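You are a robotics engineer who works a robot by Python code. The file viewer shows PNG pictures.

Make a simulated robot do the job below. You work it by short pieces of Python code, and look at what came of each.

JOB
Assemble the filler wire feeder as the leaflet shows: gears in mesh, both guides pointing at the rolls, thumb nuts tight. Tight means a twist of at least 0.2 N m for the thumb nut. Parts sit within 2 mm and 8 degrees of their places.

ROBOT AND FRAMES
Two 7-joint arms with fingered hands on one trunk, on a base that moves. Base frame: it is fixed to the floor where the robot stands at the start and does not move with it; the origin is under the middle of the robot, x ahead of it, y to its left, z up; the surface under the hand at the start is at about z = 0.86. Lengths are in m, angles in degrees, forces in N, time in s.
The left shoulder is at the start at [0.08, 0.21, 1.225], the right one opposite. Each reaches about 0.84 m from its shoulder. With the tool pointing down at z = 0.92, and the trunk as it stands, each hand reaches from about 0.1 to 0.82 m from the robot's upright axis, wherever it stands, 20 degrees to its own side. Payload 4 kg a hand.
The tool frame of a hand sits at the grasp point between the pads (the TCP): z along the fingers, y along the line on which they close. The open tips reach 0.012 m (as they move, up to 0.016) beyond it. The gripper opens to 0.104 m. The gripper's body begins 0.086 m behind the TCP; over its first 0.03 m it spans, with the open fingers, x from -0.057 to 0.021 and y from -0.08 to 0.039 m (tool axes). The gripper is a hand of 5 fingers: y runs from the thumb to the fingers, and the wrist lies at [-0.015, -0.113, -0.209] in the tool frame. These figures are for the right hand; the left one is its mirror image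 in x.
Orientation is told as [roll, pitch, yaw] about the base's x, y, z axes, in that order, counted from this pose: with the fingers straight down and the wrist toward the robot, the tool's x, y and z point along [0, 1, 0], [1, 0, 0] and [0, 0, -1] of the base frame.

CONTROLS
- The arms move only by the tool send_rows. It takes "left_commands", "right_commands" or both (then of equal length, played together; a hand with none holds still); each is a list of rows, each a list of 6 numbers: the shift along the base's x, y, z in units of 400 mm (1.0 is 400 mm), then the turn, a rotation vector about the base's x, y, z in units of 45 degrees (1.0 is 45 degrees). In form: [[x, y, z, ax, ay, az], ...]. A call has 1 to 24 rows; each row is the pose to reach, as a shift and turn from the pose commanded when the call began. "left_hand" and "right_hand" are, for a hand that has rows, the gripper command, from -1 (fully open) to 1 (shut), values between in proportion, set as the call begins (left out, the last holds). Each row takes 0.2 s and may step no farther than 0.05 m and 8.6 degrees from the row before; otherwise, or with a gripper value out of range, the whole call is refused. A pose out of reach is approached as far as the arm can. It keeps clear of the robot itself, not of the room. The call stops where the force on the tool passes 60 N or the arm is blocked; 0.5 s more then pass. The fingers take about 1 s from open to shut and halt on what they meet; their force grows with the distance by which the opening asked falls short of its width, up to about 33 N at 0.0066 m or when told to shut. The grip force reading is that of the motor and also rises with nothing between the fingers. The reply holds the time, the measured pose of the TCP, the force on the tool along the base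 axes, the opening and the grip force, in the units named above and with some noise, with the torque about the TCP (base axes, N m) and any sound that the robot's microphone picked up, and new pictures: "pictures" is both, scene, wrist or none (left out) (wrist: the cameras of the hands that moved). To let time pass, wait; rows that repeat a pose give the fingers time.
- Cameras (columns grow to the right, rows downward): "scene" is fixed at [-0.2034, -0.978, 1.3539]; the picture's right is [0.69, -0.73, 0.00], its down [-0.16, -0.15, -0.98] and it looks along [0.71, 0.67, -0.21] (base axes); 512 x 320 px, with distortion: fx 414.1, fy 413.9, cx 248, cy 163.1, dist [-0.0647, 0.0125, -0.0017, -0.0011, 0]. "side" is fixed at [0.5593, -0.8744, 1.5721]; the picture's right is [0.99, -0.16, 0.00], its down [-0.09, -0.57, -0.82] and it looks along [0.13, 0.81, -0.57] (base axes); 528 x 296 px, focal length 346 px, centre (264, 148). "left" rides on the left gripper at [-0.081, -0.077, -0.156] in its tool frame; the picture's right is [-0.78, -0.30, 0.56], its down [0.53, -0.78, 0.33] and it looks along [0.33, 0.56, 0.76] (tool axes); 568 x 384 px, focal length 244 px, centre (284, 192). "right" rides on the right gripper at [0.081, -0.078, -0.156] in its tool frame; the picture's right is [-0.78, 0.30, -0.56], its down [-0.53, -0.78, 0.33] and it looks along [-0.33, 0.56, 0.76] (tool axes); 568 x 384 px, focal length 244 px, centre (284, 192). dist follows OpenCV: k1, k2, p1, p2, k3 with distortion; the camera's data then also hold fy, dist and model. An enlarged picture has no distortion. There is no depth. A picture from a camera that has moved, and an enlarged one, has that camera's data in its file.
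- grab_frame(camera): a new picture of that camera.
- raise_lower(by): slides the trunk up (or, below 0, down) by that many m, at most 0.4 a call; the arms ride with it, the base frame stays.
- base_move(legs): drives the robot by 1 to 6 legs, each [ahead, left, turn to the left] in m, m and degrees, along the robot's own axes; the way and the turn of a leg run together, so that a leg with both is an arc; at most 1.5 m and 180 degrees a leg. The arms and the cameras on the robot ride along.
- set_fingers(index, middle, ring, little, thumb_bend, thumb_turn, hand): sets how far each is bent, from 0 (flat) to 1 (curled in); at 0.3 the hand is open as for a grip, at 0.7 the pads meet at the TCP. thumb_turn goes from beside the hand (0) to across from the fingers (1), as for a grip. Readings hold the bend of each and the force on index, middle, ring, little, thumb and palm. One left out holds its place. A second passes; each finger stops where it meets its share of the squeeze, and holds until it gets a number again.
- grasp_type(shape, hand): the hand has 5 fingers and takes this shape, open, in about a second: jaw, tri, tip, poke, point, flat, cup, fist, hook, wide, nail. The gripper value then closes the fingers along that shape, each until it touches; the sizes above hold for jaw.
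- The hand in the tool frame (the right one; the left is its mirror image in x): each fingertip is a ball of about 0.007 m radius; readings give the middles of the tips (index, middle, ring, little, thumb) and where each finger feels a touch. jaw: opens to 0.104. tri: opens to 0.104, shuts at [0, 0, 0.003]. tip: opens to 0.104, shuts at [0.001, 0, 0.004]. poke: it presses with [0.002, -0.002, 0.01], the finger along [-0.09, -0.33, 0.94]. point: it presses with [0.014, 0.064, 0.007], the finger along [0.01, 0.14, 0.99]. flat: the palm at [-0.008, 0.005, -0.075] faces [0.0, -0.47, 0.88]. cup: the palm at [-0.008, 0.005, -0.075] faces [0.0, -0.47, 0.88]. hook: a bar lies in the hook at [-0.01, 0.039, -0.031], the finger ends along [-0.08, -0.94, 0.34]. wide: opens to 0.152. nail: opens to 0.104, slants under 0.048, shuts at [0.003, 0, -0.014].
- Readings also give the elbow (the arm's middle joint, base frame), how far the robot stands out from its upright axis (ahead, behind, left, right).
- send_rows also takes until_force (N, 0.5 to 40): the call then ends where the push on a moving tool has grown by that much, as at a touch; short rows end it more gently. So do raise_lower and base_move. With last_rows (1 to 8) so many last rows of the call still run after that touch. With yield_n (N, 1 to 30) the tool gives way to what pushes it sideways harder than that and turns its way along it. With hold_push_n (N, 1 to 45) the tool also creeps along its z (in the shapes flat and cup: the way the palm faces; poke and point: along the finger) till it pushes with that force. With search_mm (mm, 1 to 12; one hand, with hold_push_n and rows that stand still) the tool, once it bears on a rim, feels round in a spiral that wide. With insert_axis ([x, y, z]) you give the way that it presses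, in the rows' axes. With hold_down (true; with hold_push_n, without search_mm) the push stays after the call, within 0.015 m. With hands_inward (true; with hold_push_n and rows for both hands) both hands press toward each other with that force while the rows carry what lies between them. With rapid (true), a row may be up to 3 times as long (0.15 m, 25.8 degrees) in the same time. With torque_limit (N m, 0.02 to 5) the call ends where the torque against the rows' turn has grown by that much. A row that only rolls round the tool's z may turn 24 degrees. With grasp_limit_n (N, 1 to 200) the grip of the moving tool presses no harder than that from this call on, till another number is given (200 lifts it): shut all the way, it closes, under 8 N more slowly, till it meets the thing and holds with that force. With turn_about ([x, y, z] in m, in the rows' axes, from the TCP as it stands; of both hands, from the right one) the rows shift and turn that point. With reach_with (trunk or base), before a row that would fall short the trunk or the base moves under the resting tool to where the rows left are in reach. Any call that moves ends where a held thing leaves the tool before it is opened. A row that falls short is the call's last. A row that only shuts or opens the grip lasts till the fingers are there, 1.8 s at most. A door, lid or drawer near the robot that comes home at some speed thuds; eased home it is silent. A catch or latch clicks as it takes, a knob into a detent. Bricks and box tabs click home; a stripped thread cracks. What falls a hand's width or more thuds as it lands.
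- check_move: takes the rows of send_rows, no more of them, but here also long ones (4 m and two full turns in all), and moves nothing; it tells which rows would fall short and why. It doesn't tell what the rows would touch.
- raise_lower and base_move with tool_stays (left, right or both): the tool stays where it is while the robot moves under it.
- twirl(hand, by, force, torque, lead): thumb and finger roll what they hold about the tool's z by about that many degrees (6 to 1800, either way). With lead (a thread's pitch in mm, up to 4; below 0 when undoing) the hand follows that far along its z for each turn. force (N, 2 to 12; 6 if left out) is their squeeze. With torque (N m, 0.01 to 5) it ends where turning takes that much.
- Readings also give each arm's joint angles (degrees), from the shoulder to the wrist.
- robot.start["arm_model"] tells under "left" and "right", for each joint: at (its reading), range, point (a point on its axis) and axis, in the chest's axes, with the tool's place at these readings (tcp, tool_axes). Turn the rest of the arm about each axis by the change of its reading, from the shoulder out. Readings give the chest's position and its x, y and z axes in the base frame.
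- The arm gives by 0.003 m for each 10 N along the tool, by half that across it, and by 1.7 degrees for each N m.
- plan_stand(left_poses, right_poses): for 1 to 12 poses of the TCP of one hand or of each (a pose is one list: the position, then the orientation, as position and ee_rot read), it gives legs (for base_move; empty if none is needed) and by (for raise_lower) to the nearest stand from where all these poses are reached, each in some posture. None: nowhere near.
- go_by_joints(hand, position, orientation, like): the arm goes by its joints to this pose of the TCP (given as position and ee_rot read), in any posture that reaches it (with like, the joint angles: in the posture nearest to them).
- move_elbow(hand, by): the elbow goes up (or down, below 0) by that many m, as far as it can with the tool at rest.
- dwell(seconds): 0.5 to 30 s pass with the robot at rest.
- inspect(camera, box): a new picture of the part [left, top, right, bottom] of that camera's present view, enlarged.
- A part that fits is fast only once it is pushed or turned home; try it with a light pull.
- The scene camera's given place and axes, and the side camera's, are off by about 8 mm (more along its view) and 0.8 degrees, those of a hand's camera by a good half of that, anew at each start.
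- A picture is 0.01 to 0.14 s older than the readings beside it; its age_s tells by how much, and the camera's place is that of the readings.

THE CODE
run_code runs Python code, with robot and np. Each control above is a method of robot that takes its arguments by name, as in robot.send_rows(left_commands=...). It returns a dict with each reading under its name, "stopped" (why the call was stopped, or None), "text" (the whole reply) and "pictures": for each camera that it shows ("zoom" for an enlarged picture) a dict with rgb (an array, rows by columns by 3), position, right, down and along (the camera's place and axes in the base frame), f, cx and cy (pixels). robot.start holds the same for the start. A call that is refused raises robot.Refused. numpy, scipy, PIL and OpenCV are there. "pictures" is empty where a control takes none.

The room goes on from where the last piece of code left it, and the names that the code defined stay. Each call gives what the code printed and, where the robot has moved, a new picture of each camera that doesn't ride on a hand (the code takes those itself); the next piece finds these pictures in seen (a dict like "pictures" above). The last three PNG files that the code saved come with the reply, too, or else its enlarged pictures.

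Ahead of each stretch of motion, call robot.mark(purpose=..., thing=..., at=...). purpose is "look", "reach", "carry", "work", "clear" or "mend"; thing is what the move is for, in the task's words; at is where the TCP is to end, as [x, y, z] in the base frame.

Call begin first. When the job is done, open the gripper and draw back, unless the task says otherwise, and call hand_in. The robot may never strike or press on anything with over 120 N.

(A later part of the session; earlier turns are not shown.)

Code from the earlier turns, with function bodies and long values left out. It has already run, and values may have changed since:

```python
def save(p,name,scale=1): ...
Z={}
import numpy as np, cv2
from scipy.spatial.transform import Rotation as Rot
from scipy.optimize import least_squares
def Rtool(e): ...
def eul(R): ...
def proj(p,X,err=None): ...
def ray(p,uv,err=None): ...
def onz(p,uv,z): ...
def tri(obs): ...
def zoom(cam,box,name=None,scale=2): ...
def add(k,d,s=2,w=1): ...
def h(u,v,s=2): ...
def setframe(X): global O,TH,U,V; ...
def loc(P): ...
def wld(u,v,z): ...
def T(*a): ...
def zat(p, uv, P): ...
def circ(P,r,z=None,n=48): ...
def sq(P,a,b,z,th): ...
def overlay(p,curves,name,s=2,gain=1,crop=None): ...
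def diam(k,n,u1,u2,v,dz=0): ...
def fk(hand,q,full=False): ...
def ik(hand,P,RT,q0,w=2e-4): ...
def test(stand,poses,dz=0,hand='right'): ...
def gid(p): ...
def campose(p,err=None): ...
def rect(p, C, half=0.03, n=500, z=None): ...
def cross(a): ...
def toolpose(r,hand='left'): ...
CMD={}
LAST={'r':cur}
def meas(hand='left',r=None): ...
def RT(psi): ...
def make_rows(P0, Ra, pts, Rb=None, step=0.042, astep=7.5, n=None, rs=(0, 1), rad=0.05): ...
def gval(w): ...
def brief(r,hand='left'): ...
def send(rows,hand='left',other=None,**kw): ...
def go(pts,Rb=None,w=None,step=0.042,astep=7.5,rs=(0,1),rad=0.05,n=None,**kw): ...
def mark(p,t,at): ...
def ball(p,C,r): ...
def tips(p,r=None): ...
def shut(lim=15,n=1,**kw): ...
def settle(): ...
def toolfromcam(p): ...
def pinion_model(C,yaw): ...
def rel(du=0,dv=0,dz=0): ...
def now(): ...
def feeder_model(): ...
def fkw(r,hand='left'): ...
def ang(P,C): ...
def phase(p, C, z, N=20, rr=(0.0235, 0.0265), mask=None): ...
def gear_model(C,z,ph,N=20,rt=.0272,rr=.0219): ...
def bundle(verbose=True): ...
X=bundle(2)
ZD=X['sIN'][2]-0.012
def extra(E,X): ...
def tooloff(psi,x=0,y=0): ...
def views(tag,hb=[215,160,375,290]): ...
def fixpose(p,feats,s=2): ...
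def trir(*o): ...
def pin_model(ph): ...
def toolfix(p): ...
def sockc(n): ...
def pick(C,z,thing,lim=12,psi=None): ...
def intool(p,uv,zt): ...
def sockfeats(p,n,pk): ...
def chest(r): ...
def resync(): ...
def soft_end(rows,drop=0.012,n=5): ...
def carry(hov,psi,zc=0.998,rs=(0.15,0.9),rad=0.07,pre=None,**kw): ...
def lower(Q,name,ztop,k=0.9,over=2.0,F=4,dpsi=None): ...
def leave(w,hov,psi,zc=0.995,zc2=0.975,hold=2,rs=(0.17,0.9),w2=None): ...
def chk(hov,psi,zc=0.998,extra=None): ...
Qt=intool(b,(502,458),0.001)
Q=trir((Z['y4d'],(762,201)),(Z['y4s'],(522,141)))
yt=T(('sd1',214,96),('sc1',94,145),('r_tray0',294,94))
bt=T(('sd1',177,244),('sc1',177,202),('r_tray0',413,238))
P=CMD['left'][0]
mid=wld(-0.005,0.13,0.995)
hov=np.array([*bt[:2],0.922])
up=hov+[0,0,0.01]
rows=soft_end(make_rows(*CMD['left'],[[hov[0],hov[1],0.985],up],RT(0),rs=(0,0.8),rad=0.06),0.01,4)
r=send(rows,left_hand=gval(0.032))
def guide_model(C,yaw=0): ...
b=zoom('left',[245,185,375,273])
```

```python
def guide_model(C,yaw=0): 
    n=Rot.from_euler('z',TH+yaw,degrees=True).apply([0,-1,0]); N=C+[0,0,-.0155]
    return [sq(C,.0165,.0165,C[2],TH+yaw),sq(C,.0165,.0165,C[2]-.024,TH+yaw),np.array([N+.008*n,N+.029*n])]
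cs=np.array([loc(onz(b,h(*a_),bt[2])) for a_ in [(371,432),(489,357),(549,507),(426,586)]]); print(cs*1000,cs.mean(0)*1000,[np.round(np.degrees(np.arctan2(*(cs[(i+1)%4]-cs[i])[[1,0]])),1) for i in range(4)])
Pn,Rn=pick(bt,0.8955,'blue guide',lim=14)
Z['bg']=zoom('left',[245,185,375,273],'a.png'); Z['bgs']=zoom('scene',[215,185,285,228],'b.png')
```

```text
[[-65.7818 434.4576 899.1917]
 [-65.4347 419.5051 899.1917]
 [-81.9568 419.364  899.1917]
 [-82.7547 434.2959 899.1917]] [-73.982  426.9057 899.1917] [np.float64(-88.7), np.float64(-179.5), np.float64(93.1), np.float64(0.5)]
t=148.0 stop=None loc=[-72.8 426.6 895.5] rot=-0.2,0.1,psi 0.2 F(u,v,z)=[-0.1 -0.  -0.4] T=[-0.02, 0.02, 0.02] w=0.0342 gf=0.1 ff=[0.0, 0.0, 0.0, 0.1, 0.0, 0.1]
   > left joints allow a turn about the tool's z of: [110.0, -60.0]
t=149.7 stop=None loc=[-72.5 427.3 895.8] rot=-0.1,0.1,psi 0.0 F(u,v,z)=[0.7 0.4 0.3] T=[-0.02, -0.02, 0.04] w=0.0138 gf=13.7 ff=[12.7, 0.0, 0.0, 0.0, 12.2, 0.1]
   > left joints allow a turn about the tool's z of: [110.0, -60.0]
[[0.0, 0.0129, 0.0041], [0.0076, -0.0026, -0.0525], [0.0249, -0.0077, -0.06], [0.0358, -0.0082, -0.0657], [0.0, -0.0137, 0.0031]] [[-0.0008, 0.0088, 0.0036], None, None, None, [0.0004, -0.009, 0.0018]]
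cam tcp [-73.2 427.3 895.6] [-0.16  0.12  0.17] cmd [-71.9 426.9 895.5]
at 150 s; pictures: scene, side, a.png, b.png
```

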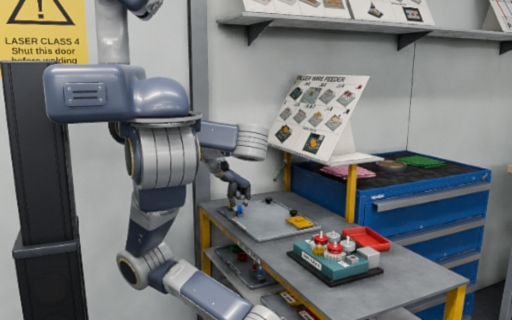

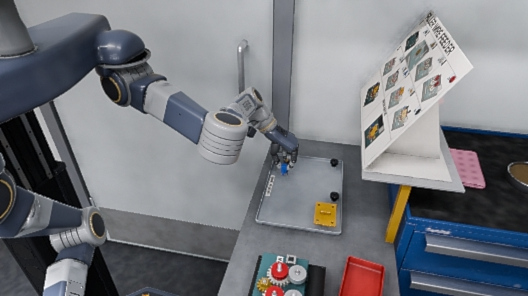

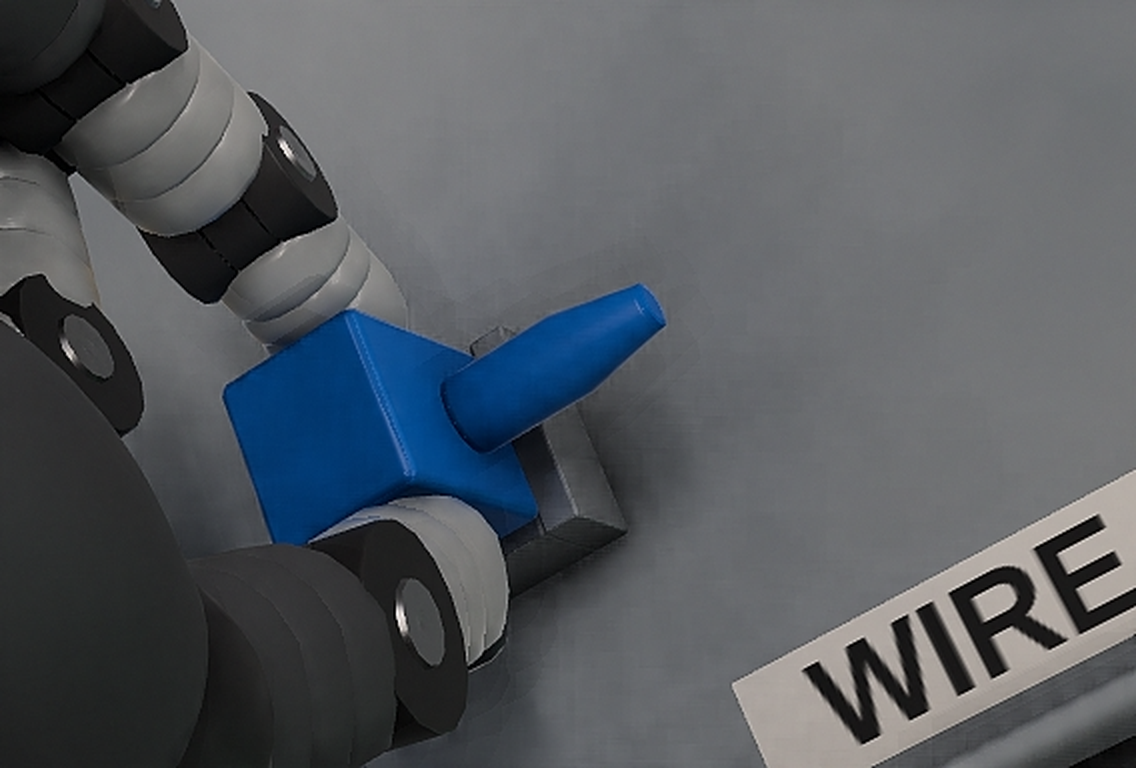

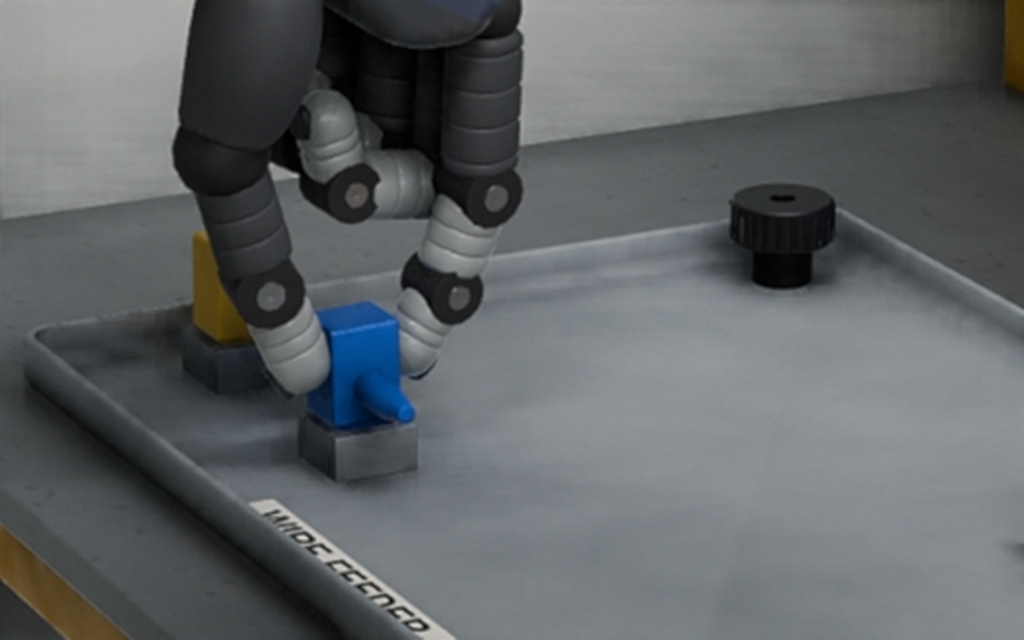

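```python
def carry2(hov,psi,zc,rs=(0.1,0.9),rad=0.05,lift=(0.003,0.009,0.018),via=None,**kw):
    P,R=CMD['left']; P1=P+[0,0,lift[-1]]; up=np.array(hov)+[0,0,0.010]
    pts=[[P[0],P[1],zc]]+([] if via is None else via)+[[hov[0],hov[1],max(zc,up[2]+0.015)],up]
    rows=make_rows(P1,R,pts,RT(psi),rs=rs,rad=rad,step=0.042,astep=8.3)
    rows=[[0,0,l/0.4,0,0,0] for l in lift]+[list(map(float,np.array(x)+[0,0,lift[-1]/0.4,0,0,0])) for x in rows]
    rows=soft_end(rows,0.010,5)
    return sendlong(rows,**kw)
def sendlong(rows,**kw):
    if len(rows)<=24: return send(rows,**kw)
    k=min(24,len(rows)-5); r=send(rows[:k],**kw)
    if r['stopped']: return r
    d=np.array(rows[k-1]); return send([list(map(float,np.array(x)-d)) for x in rows[k:]])
Qt=intool(Z['bg'],(316,432),-0.0037); print(Qt*1000)
hov=np.array([*X['sIN'][:2],0.9475])-tooloff(0,Qt[0]*1e3,Qt[1]*1e3)
mark('carry','blue guide',[*hov[:2],0.931])
r=carry2(hov,0,0.975); Pn,Rn=now(); print(r['left_fingertips'],r['left_joint angles'])
def views(tag,hb=[215,160,375,290],sb=[297,215,367,258],db=[234,247,322,296]):
    Z[tag]=zoom('left',hb,'a.png'); Z[tag+'d']=zoom('side',db,'b.png'); Z[tag+'s']=zoom('scene',sb,'c.png')
views('b1',[235,150,395,280],[285,213,355,256],[245,232,333,281])
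```

```text
[ 0.176  -0.7642 -3.7   ]
t=155.3 stop=None loc=[  0.3  72.8 946.8] rot=-0.1,0.1,psi 0.0 F(u,v,z)=[ 0.8  0.7 -0.8] T=[0.01, 0.03, -0.03] w=0.0133 gf=13.9 ff=[12.3, 0.0, 0.1, 0.0, 12.3, 0.0]
   > left joints allow a turn about the tool's z of: [170.0, -130.0]
cam tcp [  2.   73.  947.2] [-0.05  0.09  0.18] cmd [  1.1  73.8 947.5]
[[0.0, 0.0129, 0.0041], [0.0076, -0.0018, -0.0586], [0.0252, -0.0049, -0.0663], [0.0361, -0.005, -0.0717], [0.0, -0.0137, 0.0031]] [-72.3, 68.4, 83.2, 94.5, -58.3, -62.4, -17.3]
at 155 s; pictures: scene, side, a.png, b.png, c.png
```

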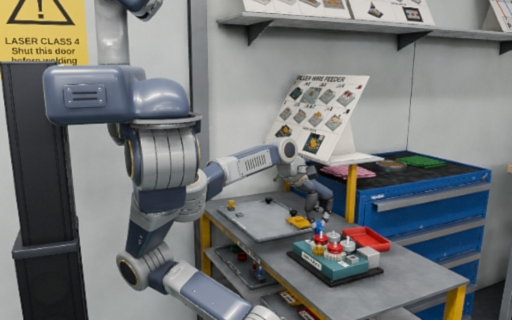

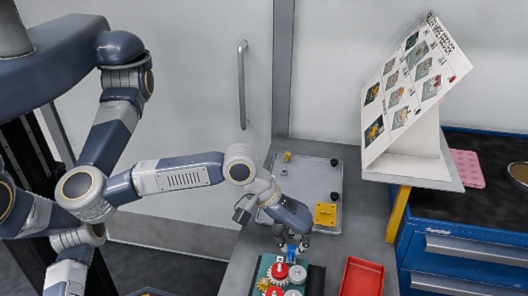

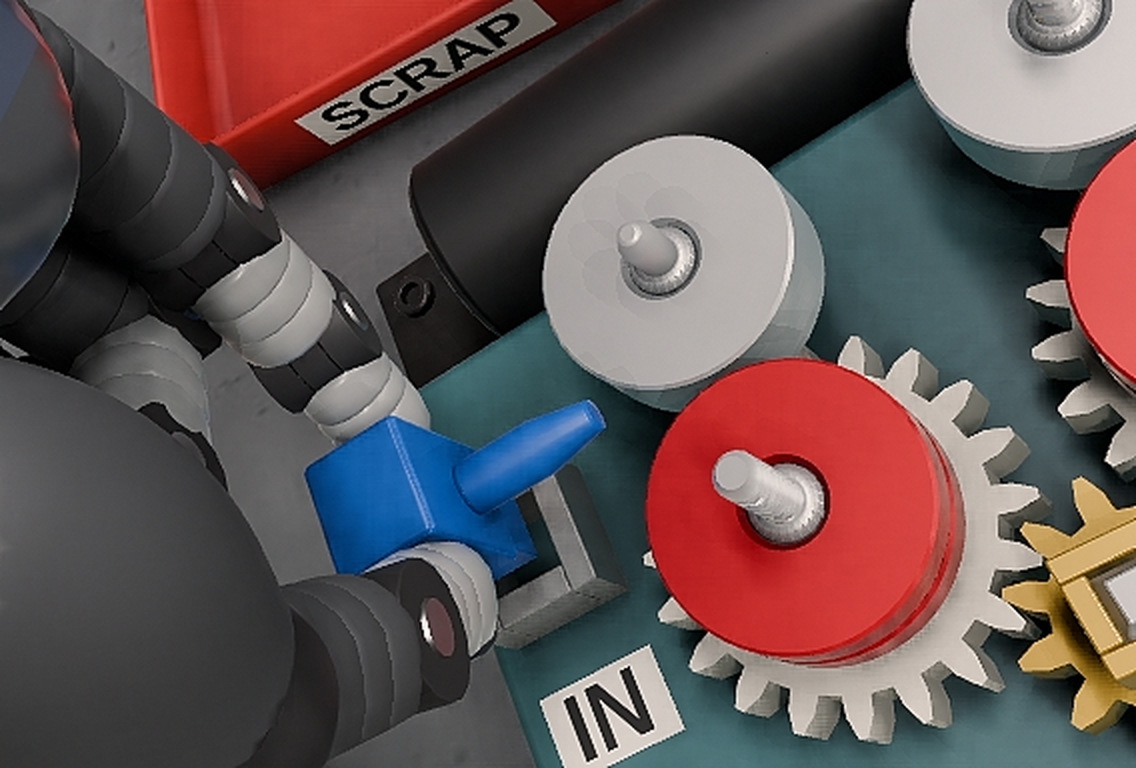

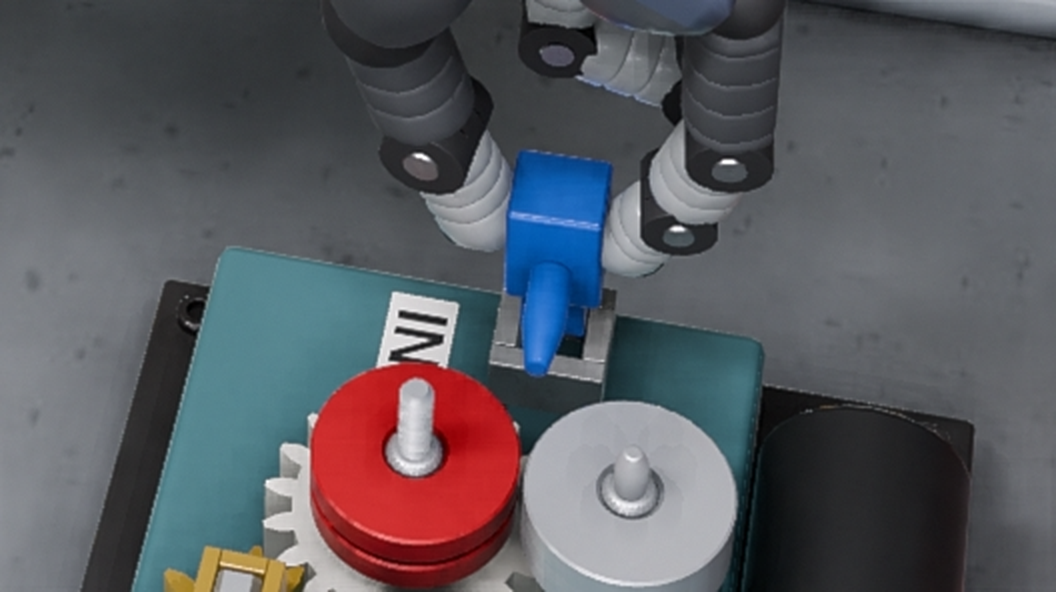

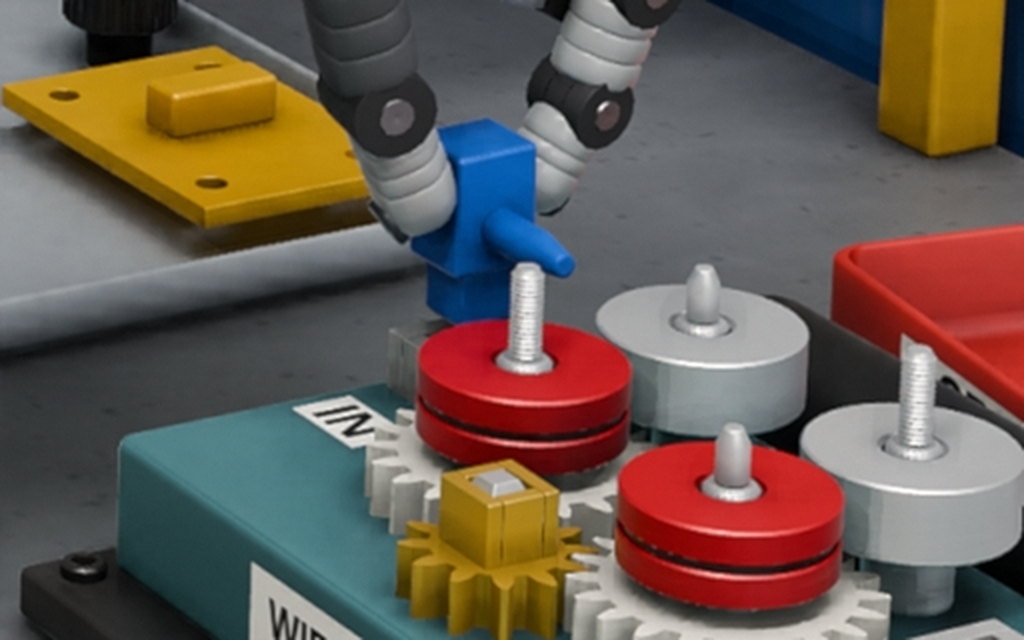

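```python
fixpose(Z['b1'],[('P1',(731,472)),('P2',(628,235))])
def gpts(D):
    a,b_,H,t,L,ny,nz=D
    d={}
    for n,(i,j) in dict(pp=(1,1),pm=(1,-1),mm=(-1,-1),mp=(-1,1)).items():
        d['t'+n]=[i*a/2,j*b_/2,0]; d['b'+n]=[i*a/2,j*b_/2,-H]; d['e'+n]=[i*t/2,j*t/2,-H-L]; d['s'+n]=[i*t/2,j*t/2,-H]
    d['n']=[0,-ny,-nz]; d['top']=[0,0,0]; d['end']=[0,0,-H-L]
    return {k:np.array(v) for k,v in d.items()}
GD=np.array([.017,.0155,.024,.0115,.010,.029,.0155])
def fitguide(obs,C0,yaw0,free=True):
    global GD
    def model(x):
        R=Rot.from_euler('z',TH+yaw0,degrees=True).as_matrix()@Rot.from_rotvec(x[3:6]).as_matrix()
        return {k:x[:3]+R@v for k,v in gpts(x[6:] if free else GD).items()},R
    def f(x):
        M,_=model(x); r=[proj(p,M[k])-h(*uv) for p,d in obs for k,uv in d.items()]
        return np.r_[np.concatenate(r),(x[6:]-GD)/0.002,x[3:6]/0.2]
    s=least_squares(f,np.r_[C0,0,0,0,GD],x_scale=1e-3); M,R=model(s.x)
    if free: GD=s.x[6:]
    print('top',loc(M['top'])*1000,'end',loc(M['end'])*1000,'rot',np.degrees(s.x[3:6]),'dims',GD*1000,'rms',np.sqrt(np.mean(s.fun[:-10]**2)))
    return M,R
def gcurves(M): return [np.array([M[a+k] for k in('pp','pm','mm','mp','pp')]) for a in 'tbe']+[M['n']]
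obs=[(Z['b1'],dict(tpp=(304,470),tpm=(391,417),tmm=(431,533),n=(596,415))),
     (Z['b1d'],dict(tmp=(519,151),tpp=(613,164),tpm=(603,226),tmm=(509,213),bmm=(506,292),bpm=(600,306),epm=(582,336),n=(536,368))),
     (Z['b1s'],dict(tpp=(488,118),tpm=(535,143),tmm=(463,162),bmm=(452,277),bmp=(411,249),emp=(426,305),emm=(455,323),n=(567,266)))]
M,Rg=fitguide(obs,Pn+[0,0,.004],0); print(loc(X['sIN'])*1000)
for k,nm in(('b1','a'),('b1d','b'),('b1s','c')): overlay(Z[k],gcurves(M)+feeder_model(),nm+'.png')
```

```text
pose fix [-2.4  0.   0.7] [-0.02  0.01  0.01] res [ 0.2  0.8 -0.2 -0.8]
top [ -0.1992  74.2959 950.1666] end [  0.4725  74.689  916.3558] rot [ 0.6637 -1.1395  0.2355] dims [17.2147 14.6654 22.8862 11.5435 10.9334 29.3058 14.2122] rms 0.9774781261558673
[  0.325   73.9957 910.7463]
at 155 s; pictures: a.png, b.png, c.png
```

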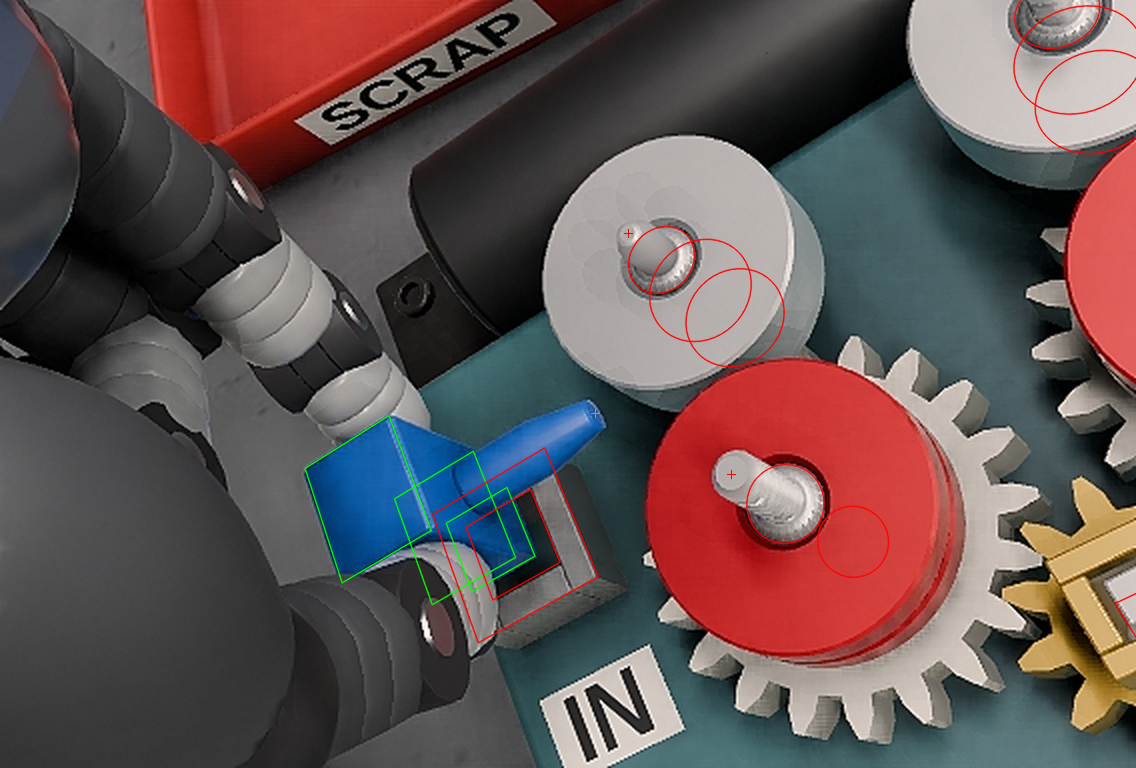

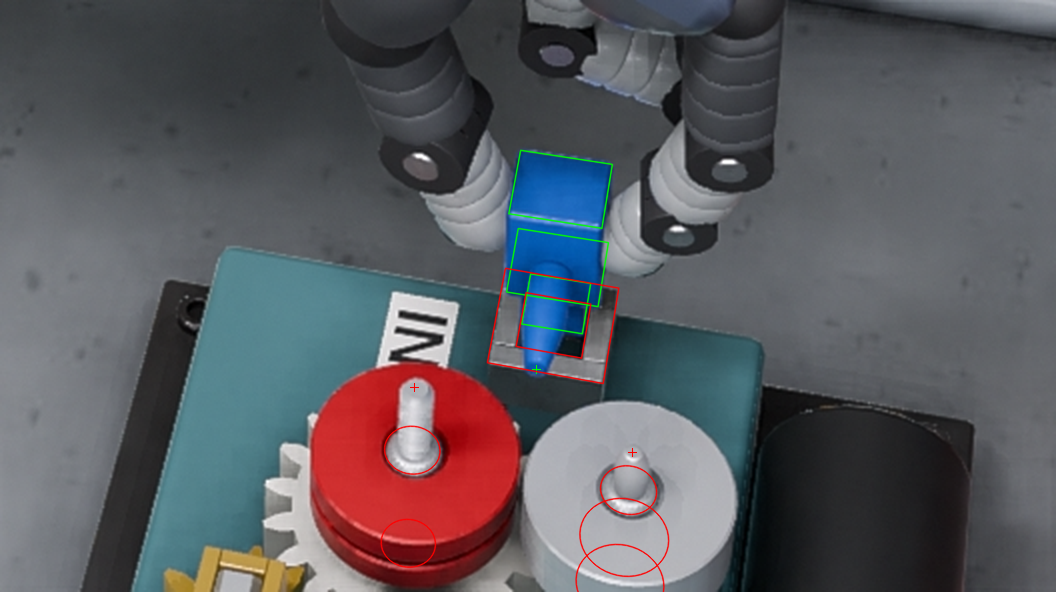

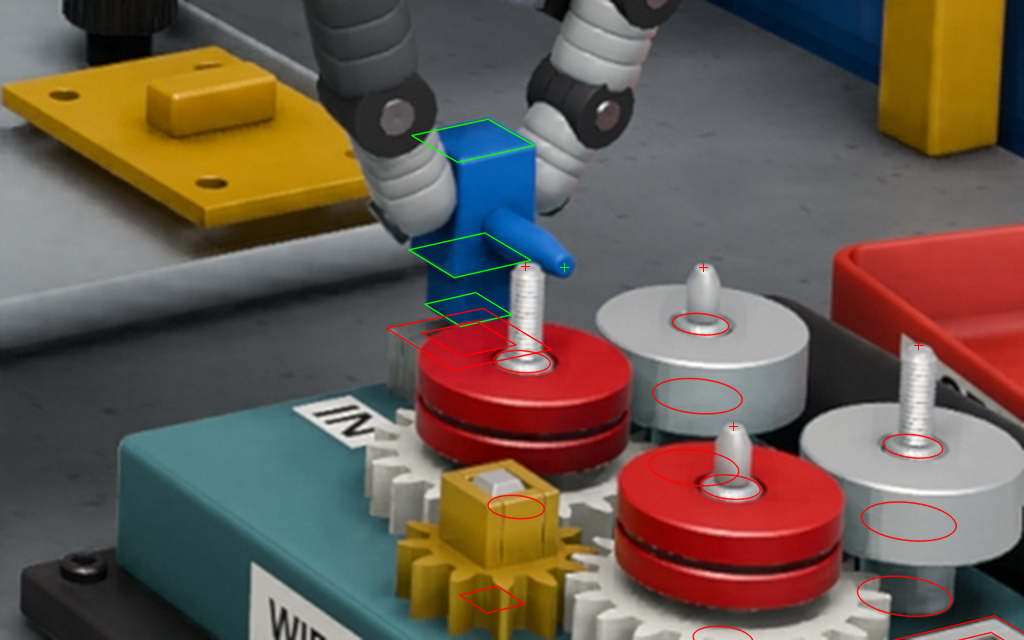

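```python
r=go([rel(-0.7,-0.9,-2.5),rel(-0.7,-0.9,-19)],step=0.003,rad=0.001,until_force=4); now()
views('b2',[235,150,395,280],[285,213,355,256],[245,232,333,281])
```

```text
t=157.7 stop=stopped in row 9 (left hand): the force on the tool changed by as much as was asked; the commanded pose now lies on the row's line, as far along as the tool got loc=[  0.   71.7 931.5] rot=-0.1,0.1,psi 0.0 F(u,v,z)=[1.4 0.6 0. ] T=[0.01, -0.01, -0.02] w=0.0139 gf=14.2 ff=[13.5, 0.0, 0.1, 0.0, 12.7, 0.0]
   > left joints allow a turn about the tool's z of: [170.0, 0.0]
   > stopped in row 9 (left hand): the force on the tool changed by as much as was asked; the commanded pose now lies on the row's line, as far along as the tool got
cam tcp [ -0.5  73.3 930.8] [-0.1   0.05  0.17] cmd [  0.   71.7 931.5]
at 158 s; pictures: scene, side, a.png, b.png, c.png
```

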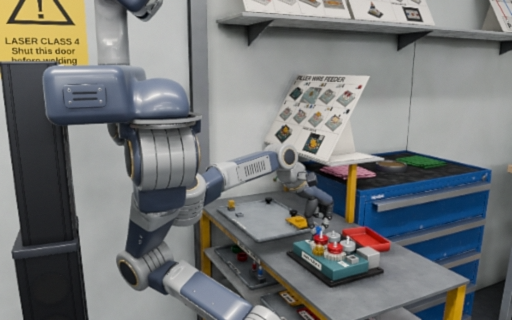

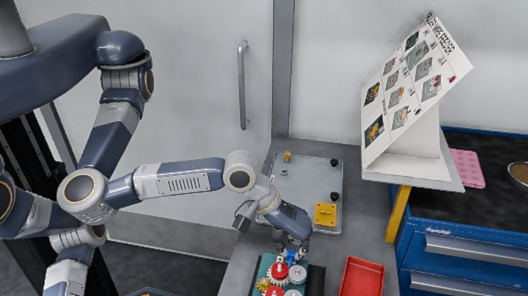

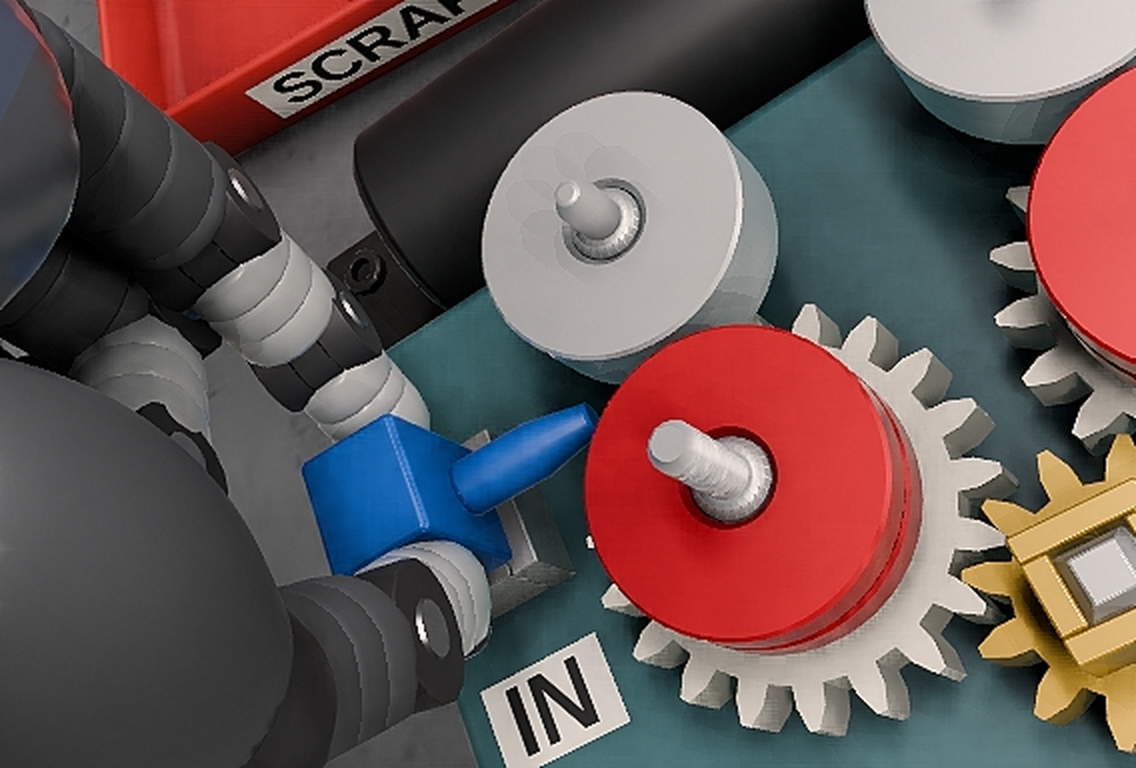

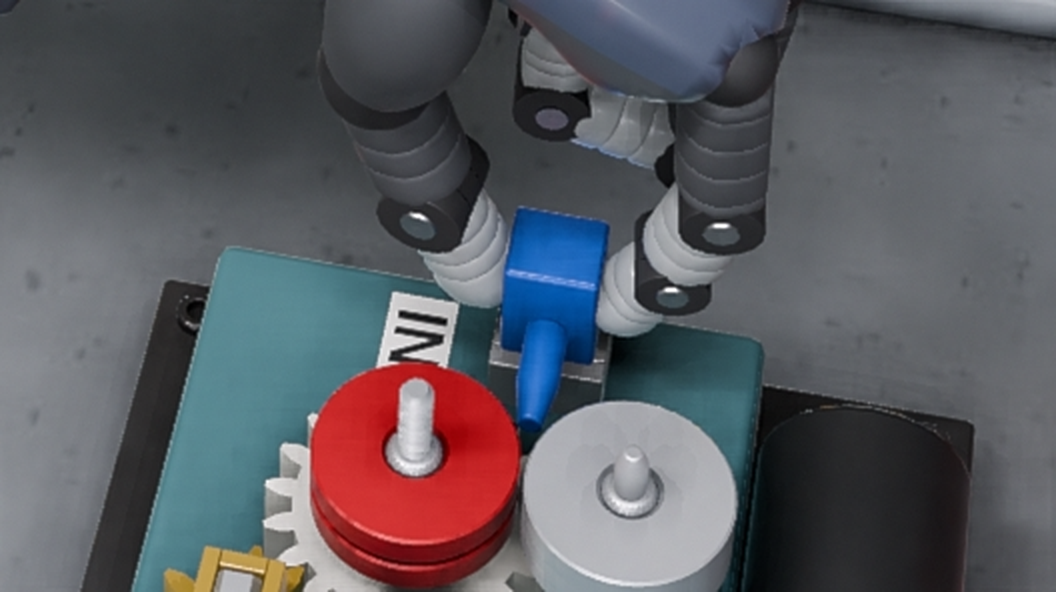

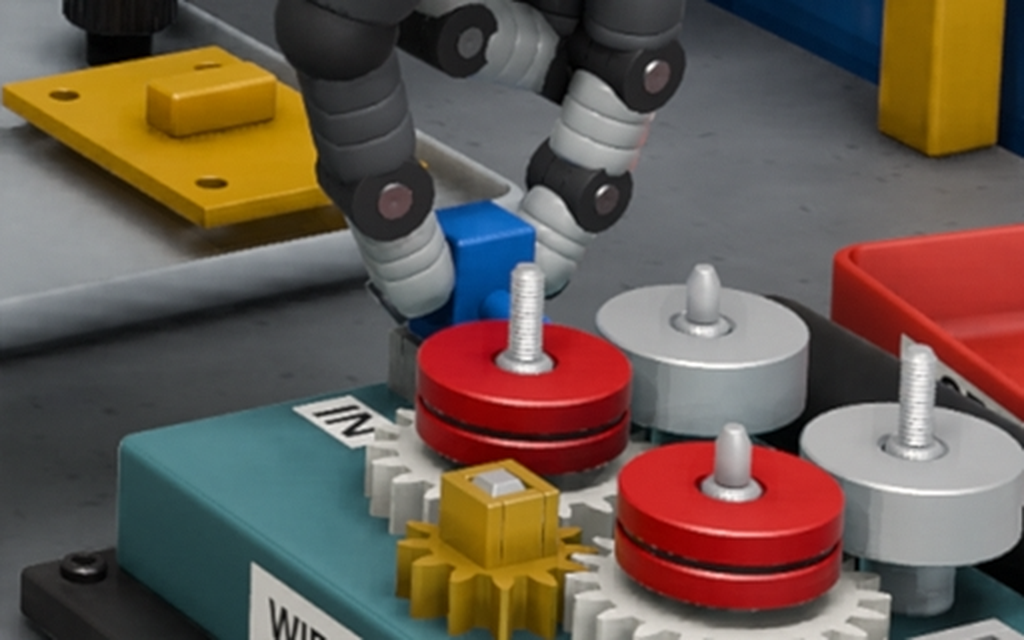

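```python
trir((Z['b2d'],(599,283)),(Z['b2s'],(533,226))); trir((Z['b2d'],(506,270)),(Z['b2s'],(461,245)))
resync(); P,R=CMD['left']
def row(Pt,psi_from,psi_to,tilt=0):
    Rb=Rot.from_rotvec(np.radians(tilt)*V).as_matrix()@RT(psi_to); return Rb
for tilt in (0,-5,-10):
  G=np.array([*yt[:2],0.8955])
  poses=[(P+[0,0,.05],RT(0)),(wld(-.05,.25,.98),RT(45)),(wld(-.07,.42,.97),RT(90)),(G+[0,0,.06],RT(135)),(G+[0,0,.04],Rot.from_rotvec(np.radians(tilt)*V).as_matrix()@RT(179.5)),(G,Rot.from_rotvec(np.radians(tilt)*V).as_matrix()@RT(179.5))]
  rows=[[*map(float,(p-P)/0.4),*map(float,np.degrees(Rot.from_matrix(q@R.T).as_rotvec())/45)] for p,q in poses]
  print(tilt,robot.check_move(left_commands=rows)['text'].split('\n')[0])
print(robot.plan_stand(left_poses=[[*map(float,G),0,0,TH+180],[*map(float,G+[0,0,.05]),0,0,TH+180],[*map(float,X['sOUT'][:2]),0.93,0,0,TH]])['text'])
```

```text
tri [  8.9  67.1 934.2] [array([0.1, 0.3]), array([-0.2, -0.2])]
tri [ -8.3  66.1 934.1] [array([0.5, 1.2]), array([-1. , -0.8])]
0 every row is in reach
-5 every row is in reach
-10 every row is in reach
legs: [[0.075, 0.0, 0.0]]
by: 0.0
at 158 s; pictures: scene, side
```

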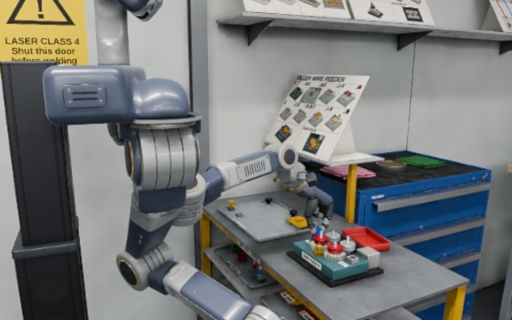

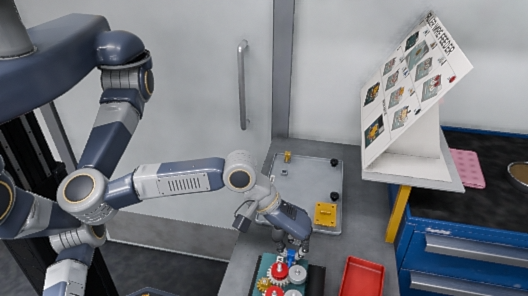

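```python
r=LAST['r']; A=np.array(r['chest axes']).T; C=np.array(r['chest position'])
for du,dz,tilt in [(0,0,0),(0,0.03,0),(0,-0.03,0),(0,0,-5),(0,0,-8),(0.05,0,0)]:
    q=np.array(r['left_joint angles']); Cc=C+du*U+[0,0,dz]
    Tl=Rot.from_rotvec(np.radians(tilt)*V).as_matrix()
    for p,Rr in [(wld(-.05,.25,.98),RT(45)),(wld(-.07,.42,.97),RT(90)),(G+[0,0,.06],RT(135)),(G+[0,0,.05],RT(160)),(G+[0,0,.04],Tl@RT(180)),(G,Tl@RT(180))]:
        q,e=ik('left',A.T@(p-Cc),A.T@Rr,q)
    pts=fk('left',q,True)[2]
    print(du,dz,tilt,round(e,3),np.round(q),'elbow',np.round(loc(A@pts[3]+Cc),3),'j6',np.round(loc(A@pts[5]+Cc),3))
# leaflet front edge
Z['lf']=zoom('side',[345,60,475,200],'a.png'); Z['lf2']=zoom('scene',[262,68,392,172],'b.png')
```

```text
0 0 0 0.0 [   5.   73.   82.   44. -100. -109.  132.] elbow [-0.156  0.255  1.134] j6 [0.041 0.48  1.105]
0 0.03 0 0.0 [   7.   71.   84.   41.  -99. -106.  135.] elbow [-0.159  0.261  1.154] j6 [0.041 0.48  1.105]
0 -0.03 0 0.0 [   4.   77.   84.   46. -104. -111.  129.] elbow [-0.151  0.249  1.123] j6 [0.041 0.48  1.105]
0 0 -5 0.0 [   2.   74.   83.   51.  -98. -105.  128.] elbow [-0.157  0.239  1.135] j6 [0.023 0.48  1.114]
0 0 -8 0.0 [   1.   74.   84.   56.  -96. -103.  126.] elbow [-0.157  0.231  1.136] j6 [0.011 0.48  1.118]
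0.05 0 0 0.0 [  -1.   71.   84.   61. -102. -106.  121.] elbow [-0.113  0.222  1.122] j6 [0.041 0.48  1.105]
at 158 s; pictures: a.png, b.png
```

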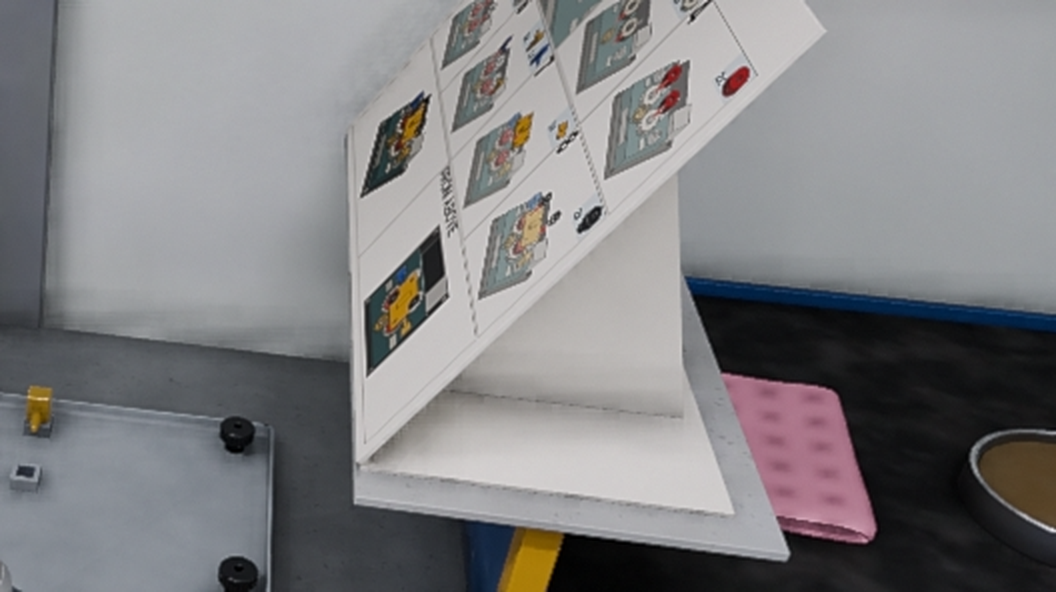

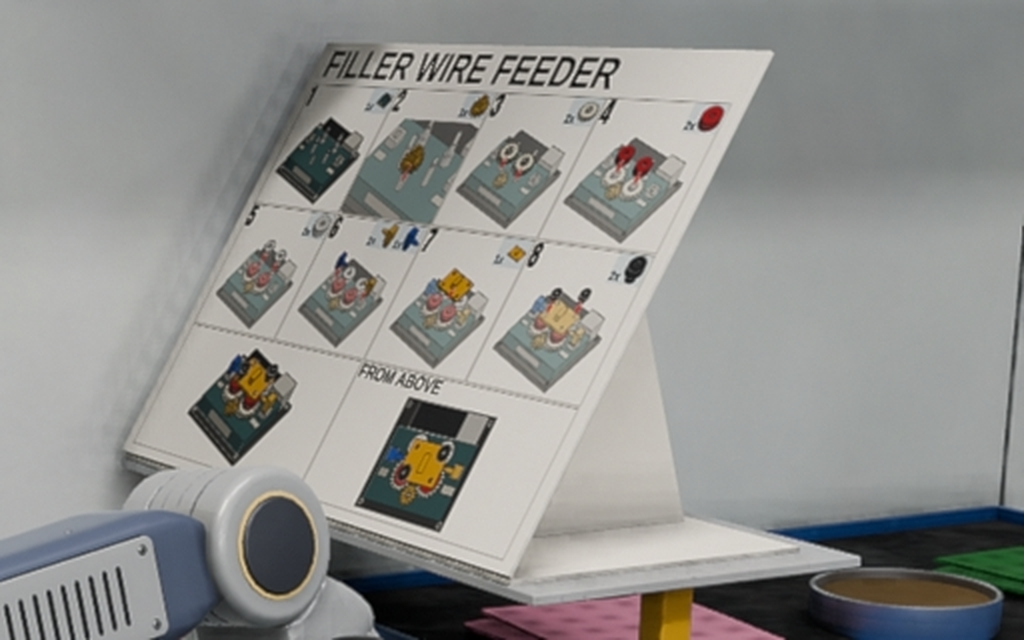

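```python
print(loc(tri([(Z['lf'],h(355,497)),(Z['lf2'],h(524,599))])),loc(tri([(Z['lf'],h(347,133)),(Z['lf2'],h(124,453))])))
P,R=CMD['left']; hov=np.array([*yt[:2],0.924])
dpsi=180-(eul(R)[2]-TH)
rows=make_rows(P,R,[[P[0],P[1],0.985],wld(-.075,.40,0.98),[hov[0],hov[1],0.965],hov+[0,0,.01]],(0,0,dpsi),rs=(0.09,0.93),rad=0.05,astep=8.3)
rows=[[0.]*6]*2+soft_end(rows,0.01,4); print(len(rows))
c=robot.check_move(left_commands=rows[2::2]+[rows[-1]]); print(c['text'].split('\n')[0])
if c['text'].startswith('every'):
    mark('reach','yellow guide',hov)
    r=sendlong(rows,left_hand=gval(0.032)); Pn,Rn=now(); print(r['left_fingertips'],r['left_joint angles'],loc(r['left_elbow'])); chest(r)
    b=zoom('left',[245,185,375,273]); overlay(b,tips(b)+guide_model(yt),'a.png')
    zoom('side',[245,232,333,281],'b.png');
```

```text
[0.1358 0.2115 1.0647] [0.1364 0.644  1.0726]
32
every row is in reach
t=164.6 stop=None loc=[-71.4 440.6 972.3] rot=0.2,-0.2,psi 161.3 F(u,v,z)=[ 0.8  1.2 -0.5] T=[0.01, 0.01, -0.01] w=0.0328 gf=0.0 ff=[0.0, 0.0, 0.1, 0.0, 0.0, 0.0]
   > left joints allow a turn about the tool's z of: [270.0, -60.0]
t=166.6 stop=None loc=[-71.4 494.6 924. ] rot=0.1,-0.1,psi 180.0 F(u,v,z)=[ 0.8 -0.8  0.3] T=[-0.03, -0.02, 0.02] w=0.0328 gf=0.0 ff=[0.0, 0.0, 0.0, 0.0, 0.0, 0.0]
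   > left joints allow a turn about the tool's z of: [290.0, -40.0]
cam tcp [-71.1 493.8 924.1] [  0.12  -0.15 179.95] cmd [-72.3 494.9 924. ]
[[0.0, 0.0238, 0.0047], [0.0088, -0.0036, -0.0469], [0.0239, -0.0068, -0.0555], [0.0364, -0.0091, -0.0617], [0.0003, -0.0229, 0.0024]] [3.7, 79.5, 89.3, 47.2, -109.6, -108.2, 129.5] [-0.1485  0.247   1.1649]
chest [-533.7   63.5 1220.8] lean u,v mrad 2.3 0.5
at 167 s; pictures: scene, side, a.png, b.png
```

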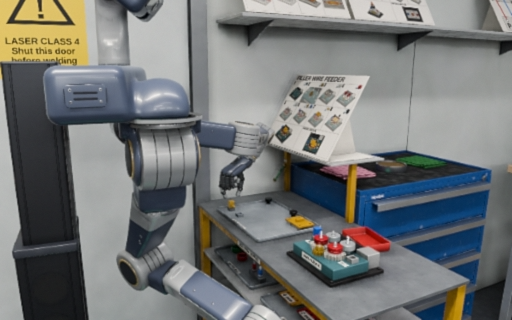

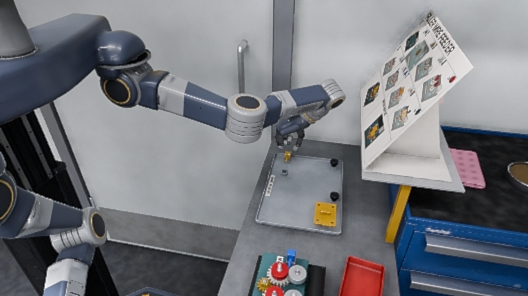

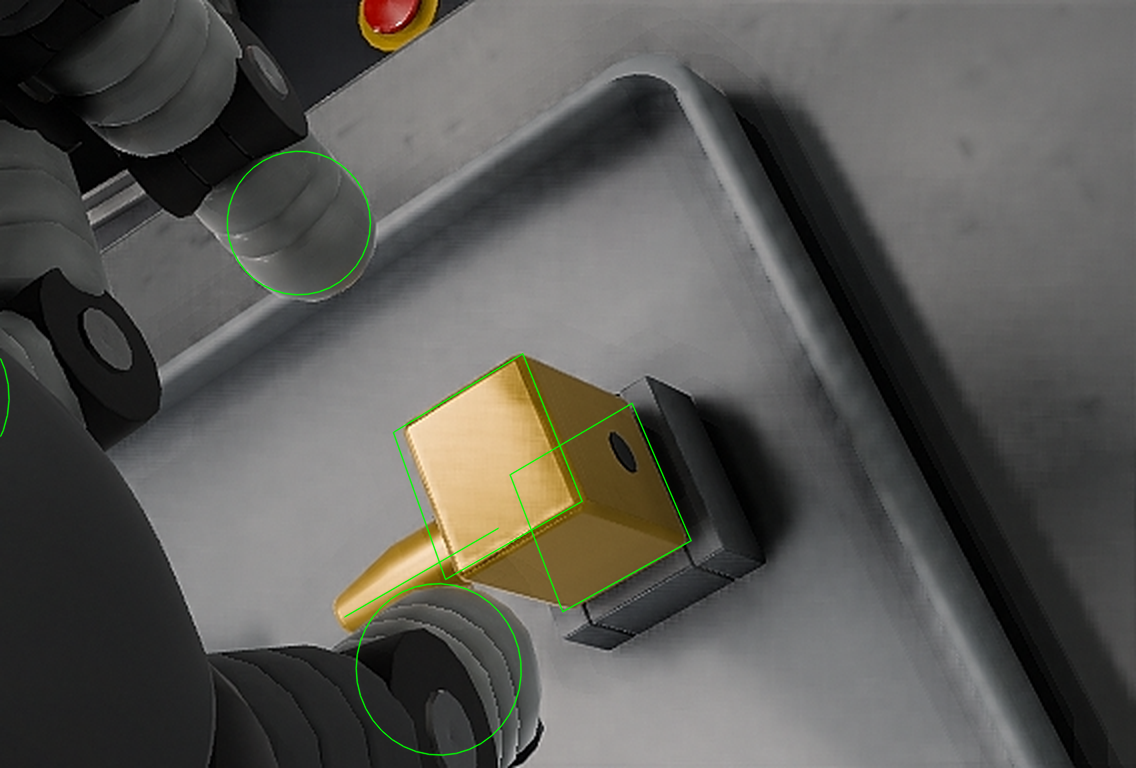

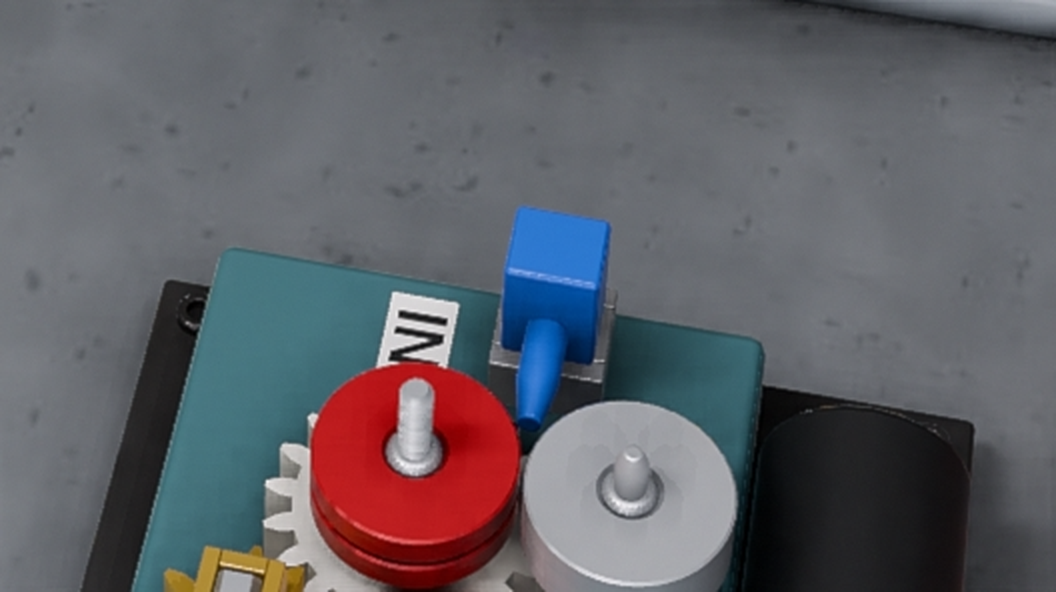

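```python
Pn,Rn=pick(yt,0.8955,'yellow guide',lim=14)
Z['yg']=zoom('left',[245,185,375,273],'a.png'); Z['ygs']=zoom('scene',[205,180,275,223],'b.png')
```

```text
t=168.4 stop=None loc=[-72.3 494.5 893.8] rot=0.0,-0.1,psi 180.1 F(u,v,z)=[ 0.2 -0.3 -0.2] T=[-0.03, -0.03, 0.0] w=0.0328 gf=0.0 ff=[0.0, 0.0, 0.0, 0.0, 0.0, 0.0]
   > left joints allow a turn about the tool's z of: [290.0, -40.0]
t=170.7 stop=None loc=[-71.8 495.6 896.2] rot=0.0,-0.2,psi 180.1 F(u,v,z)=[-0.4  0.4 -0.9] T=[0.01, 0.06, -0.03] w=0.0134 gf=14.1 ff=[13.4, 0.0, 0.0, 0.0, 12.4, 0.0]
   > left joints allow a turn about the tool's z of: [290.0, -40.0]
[[-0.0009, 0.0133, 0.0039], [0.0096, -0.0039, -0.0567], [0.0253, -0.0057, -0.0639], [0.0353, -0.0059, -0.0698], [0.0004, -0.015, 0.0026]] [[-0.0009, 0.0088, 0.0039], None, None, None, [0.0002, -0.0092, 0.0025]]
cam tcp [-71.4 494.3 897. ] [  0.06  -0.17 180.07] cmd [-72.3 494.9 895.5]
at 171 s; pictures: scene, side, a.png, b.png
```

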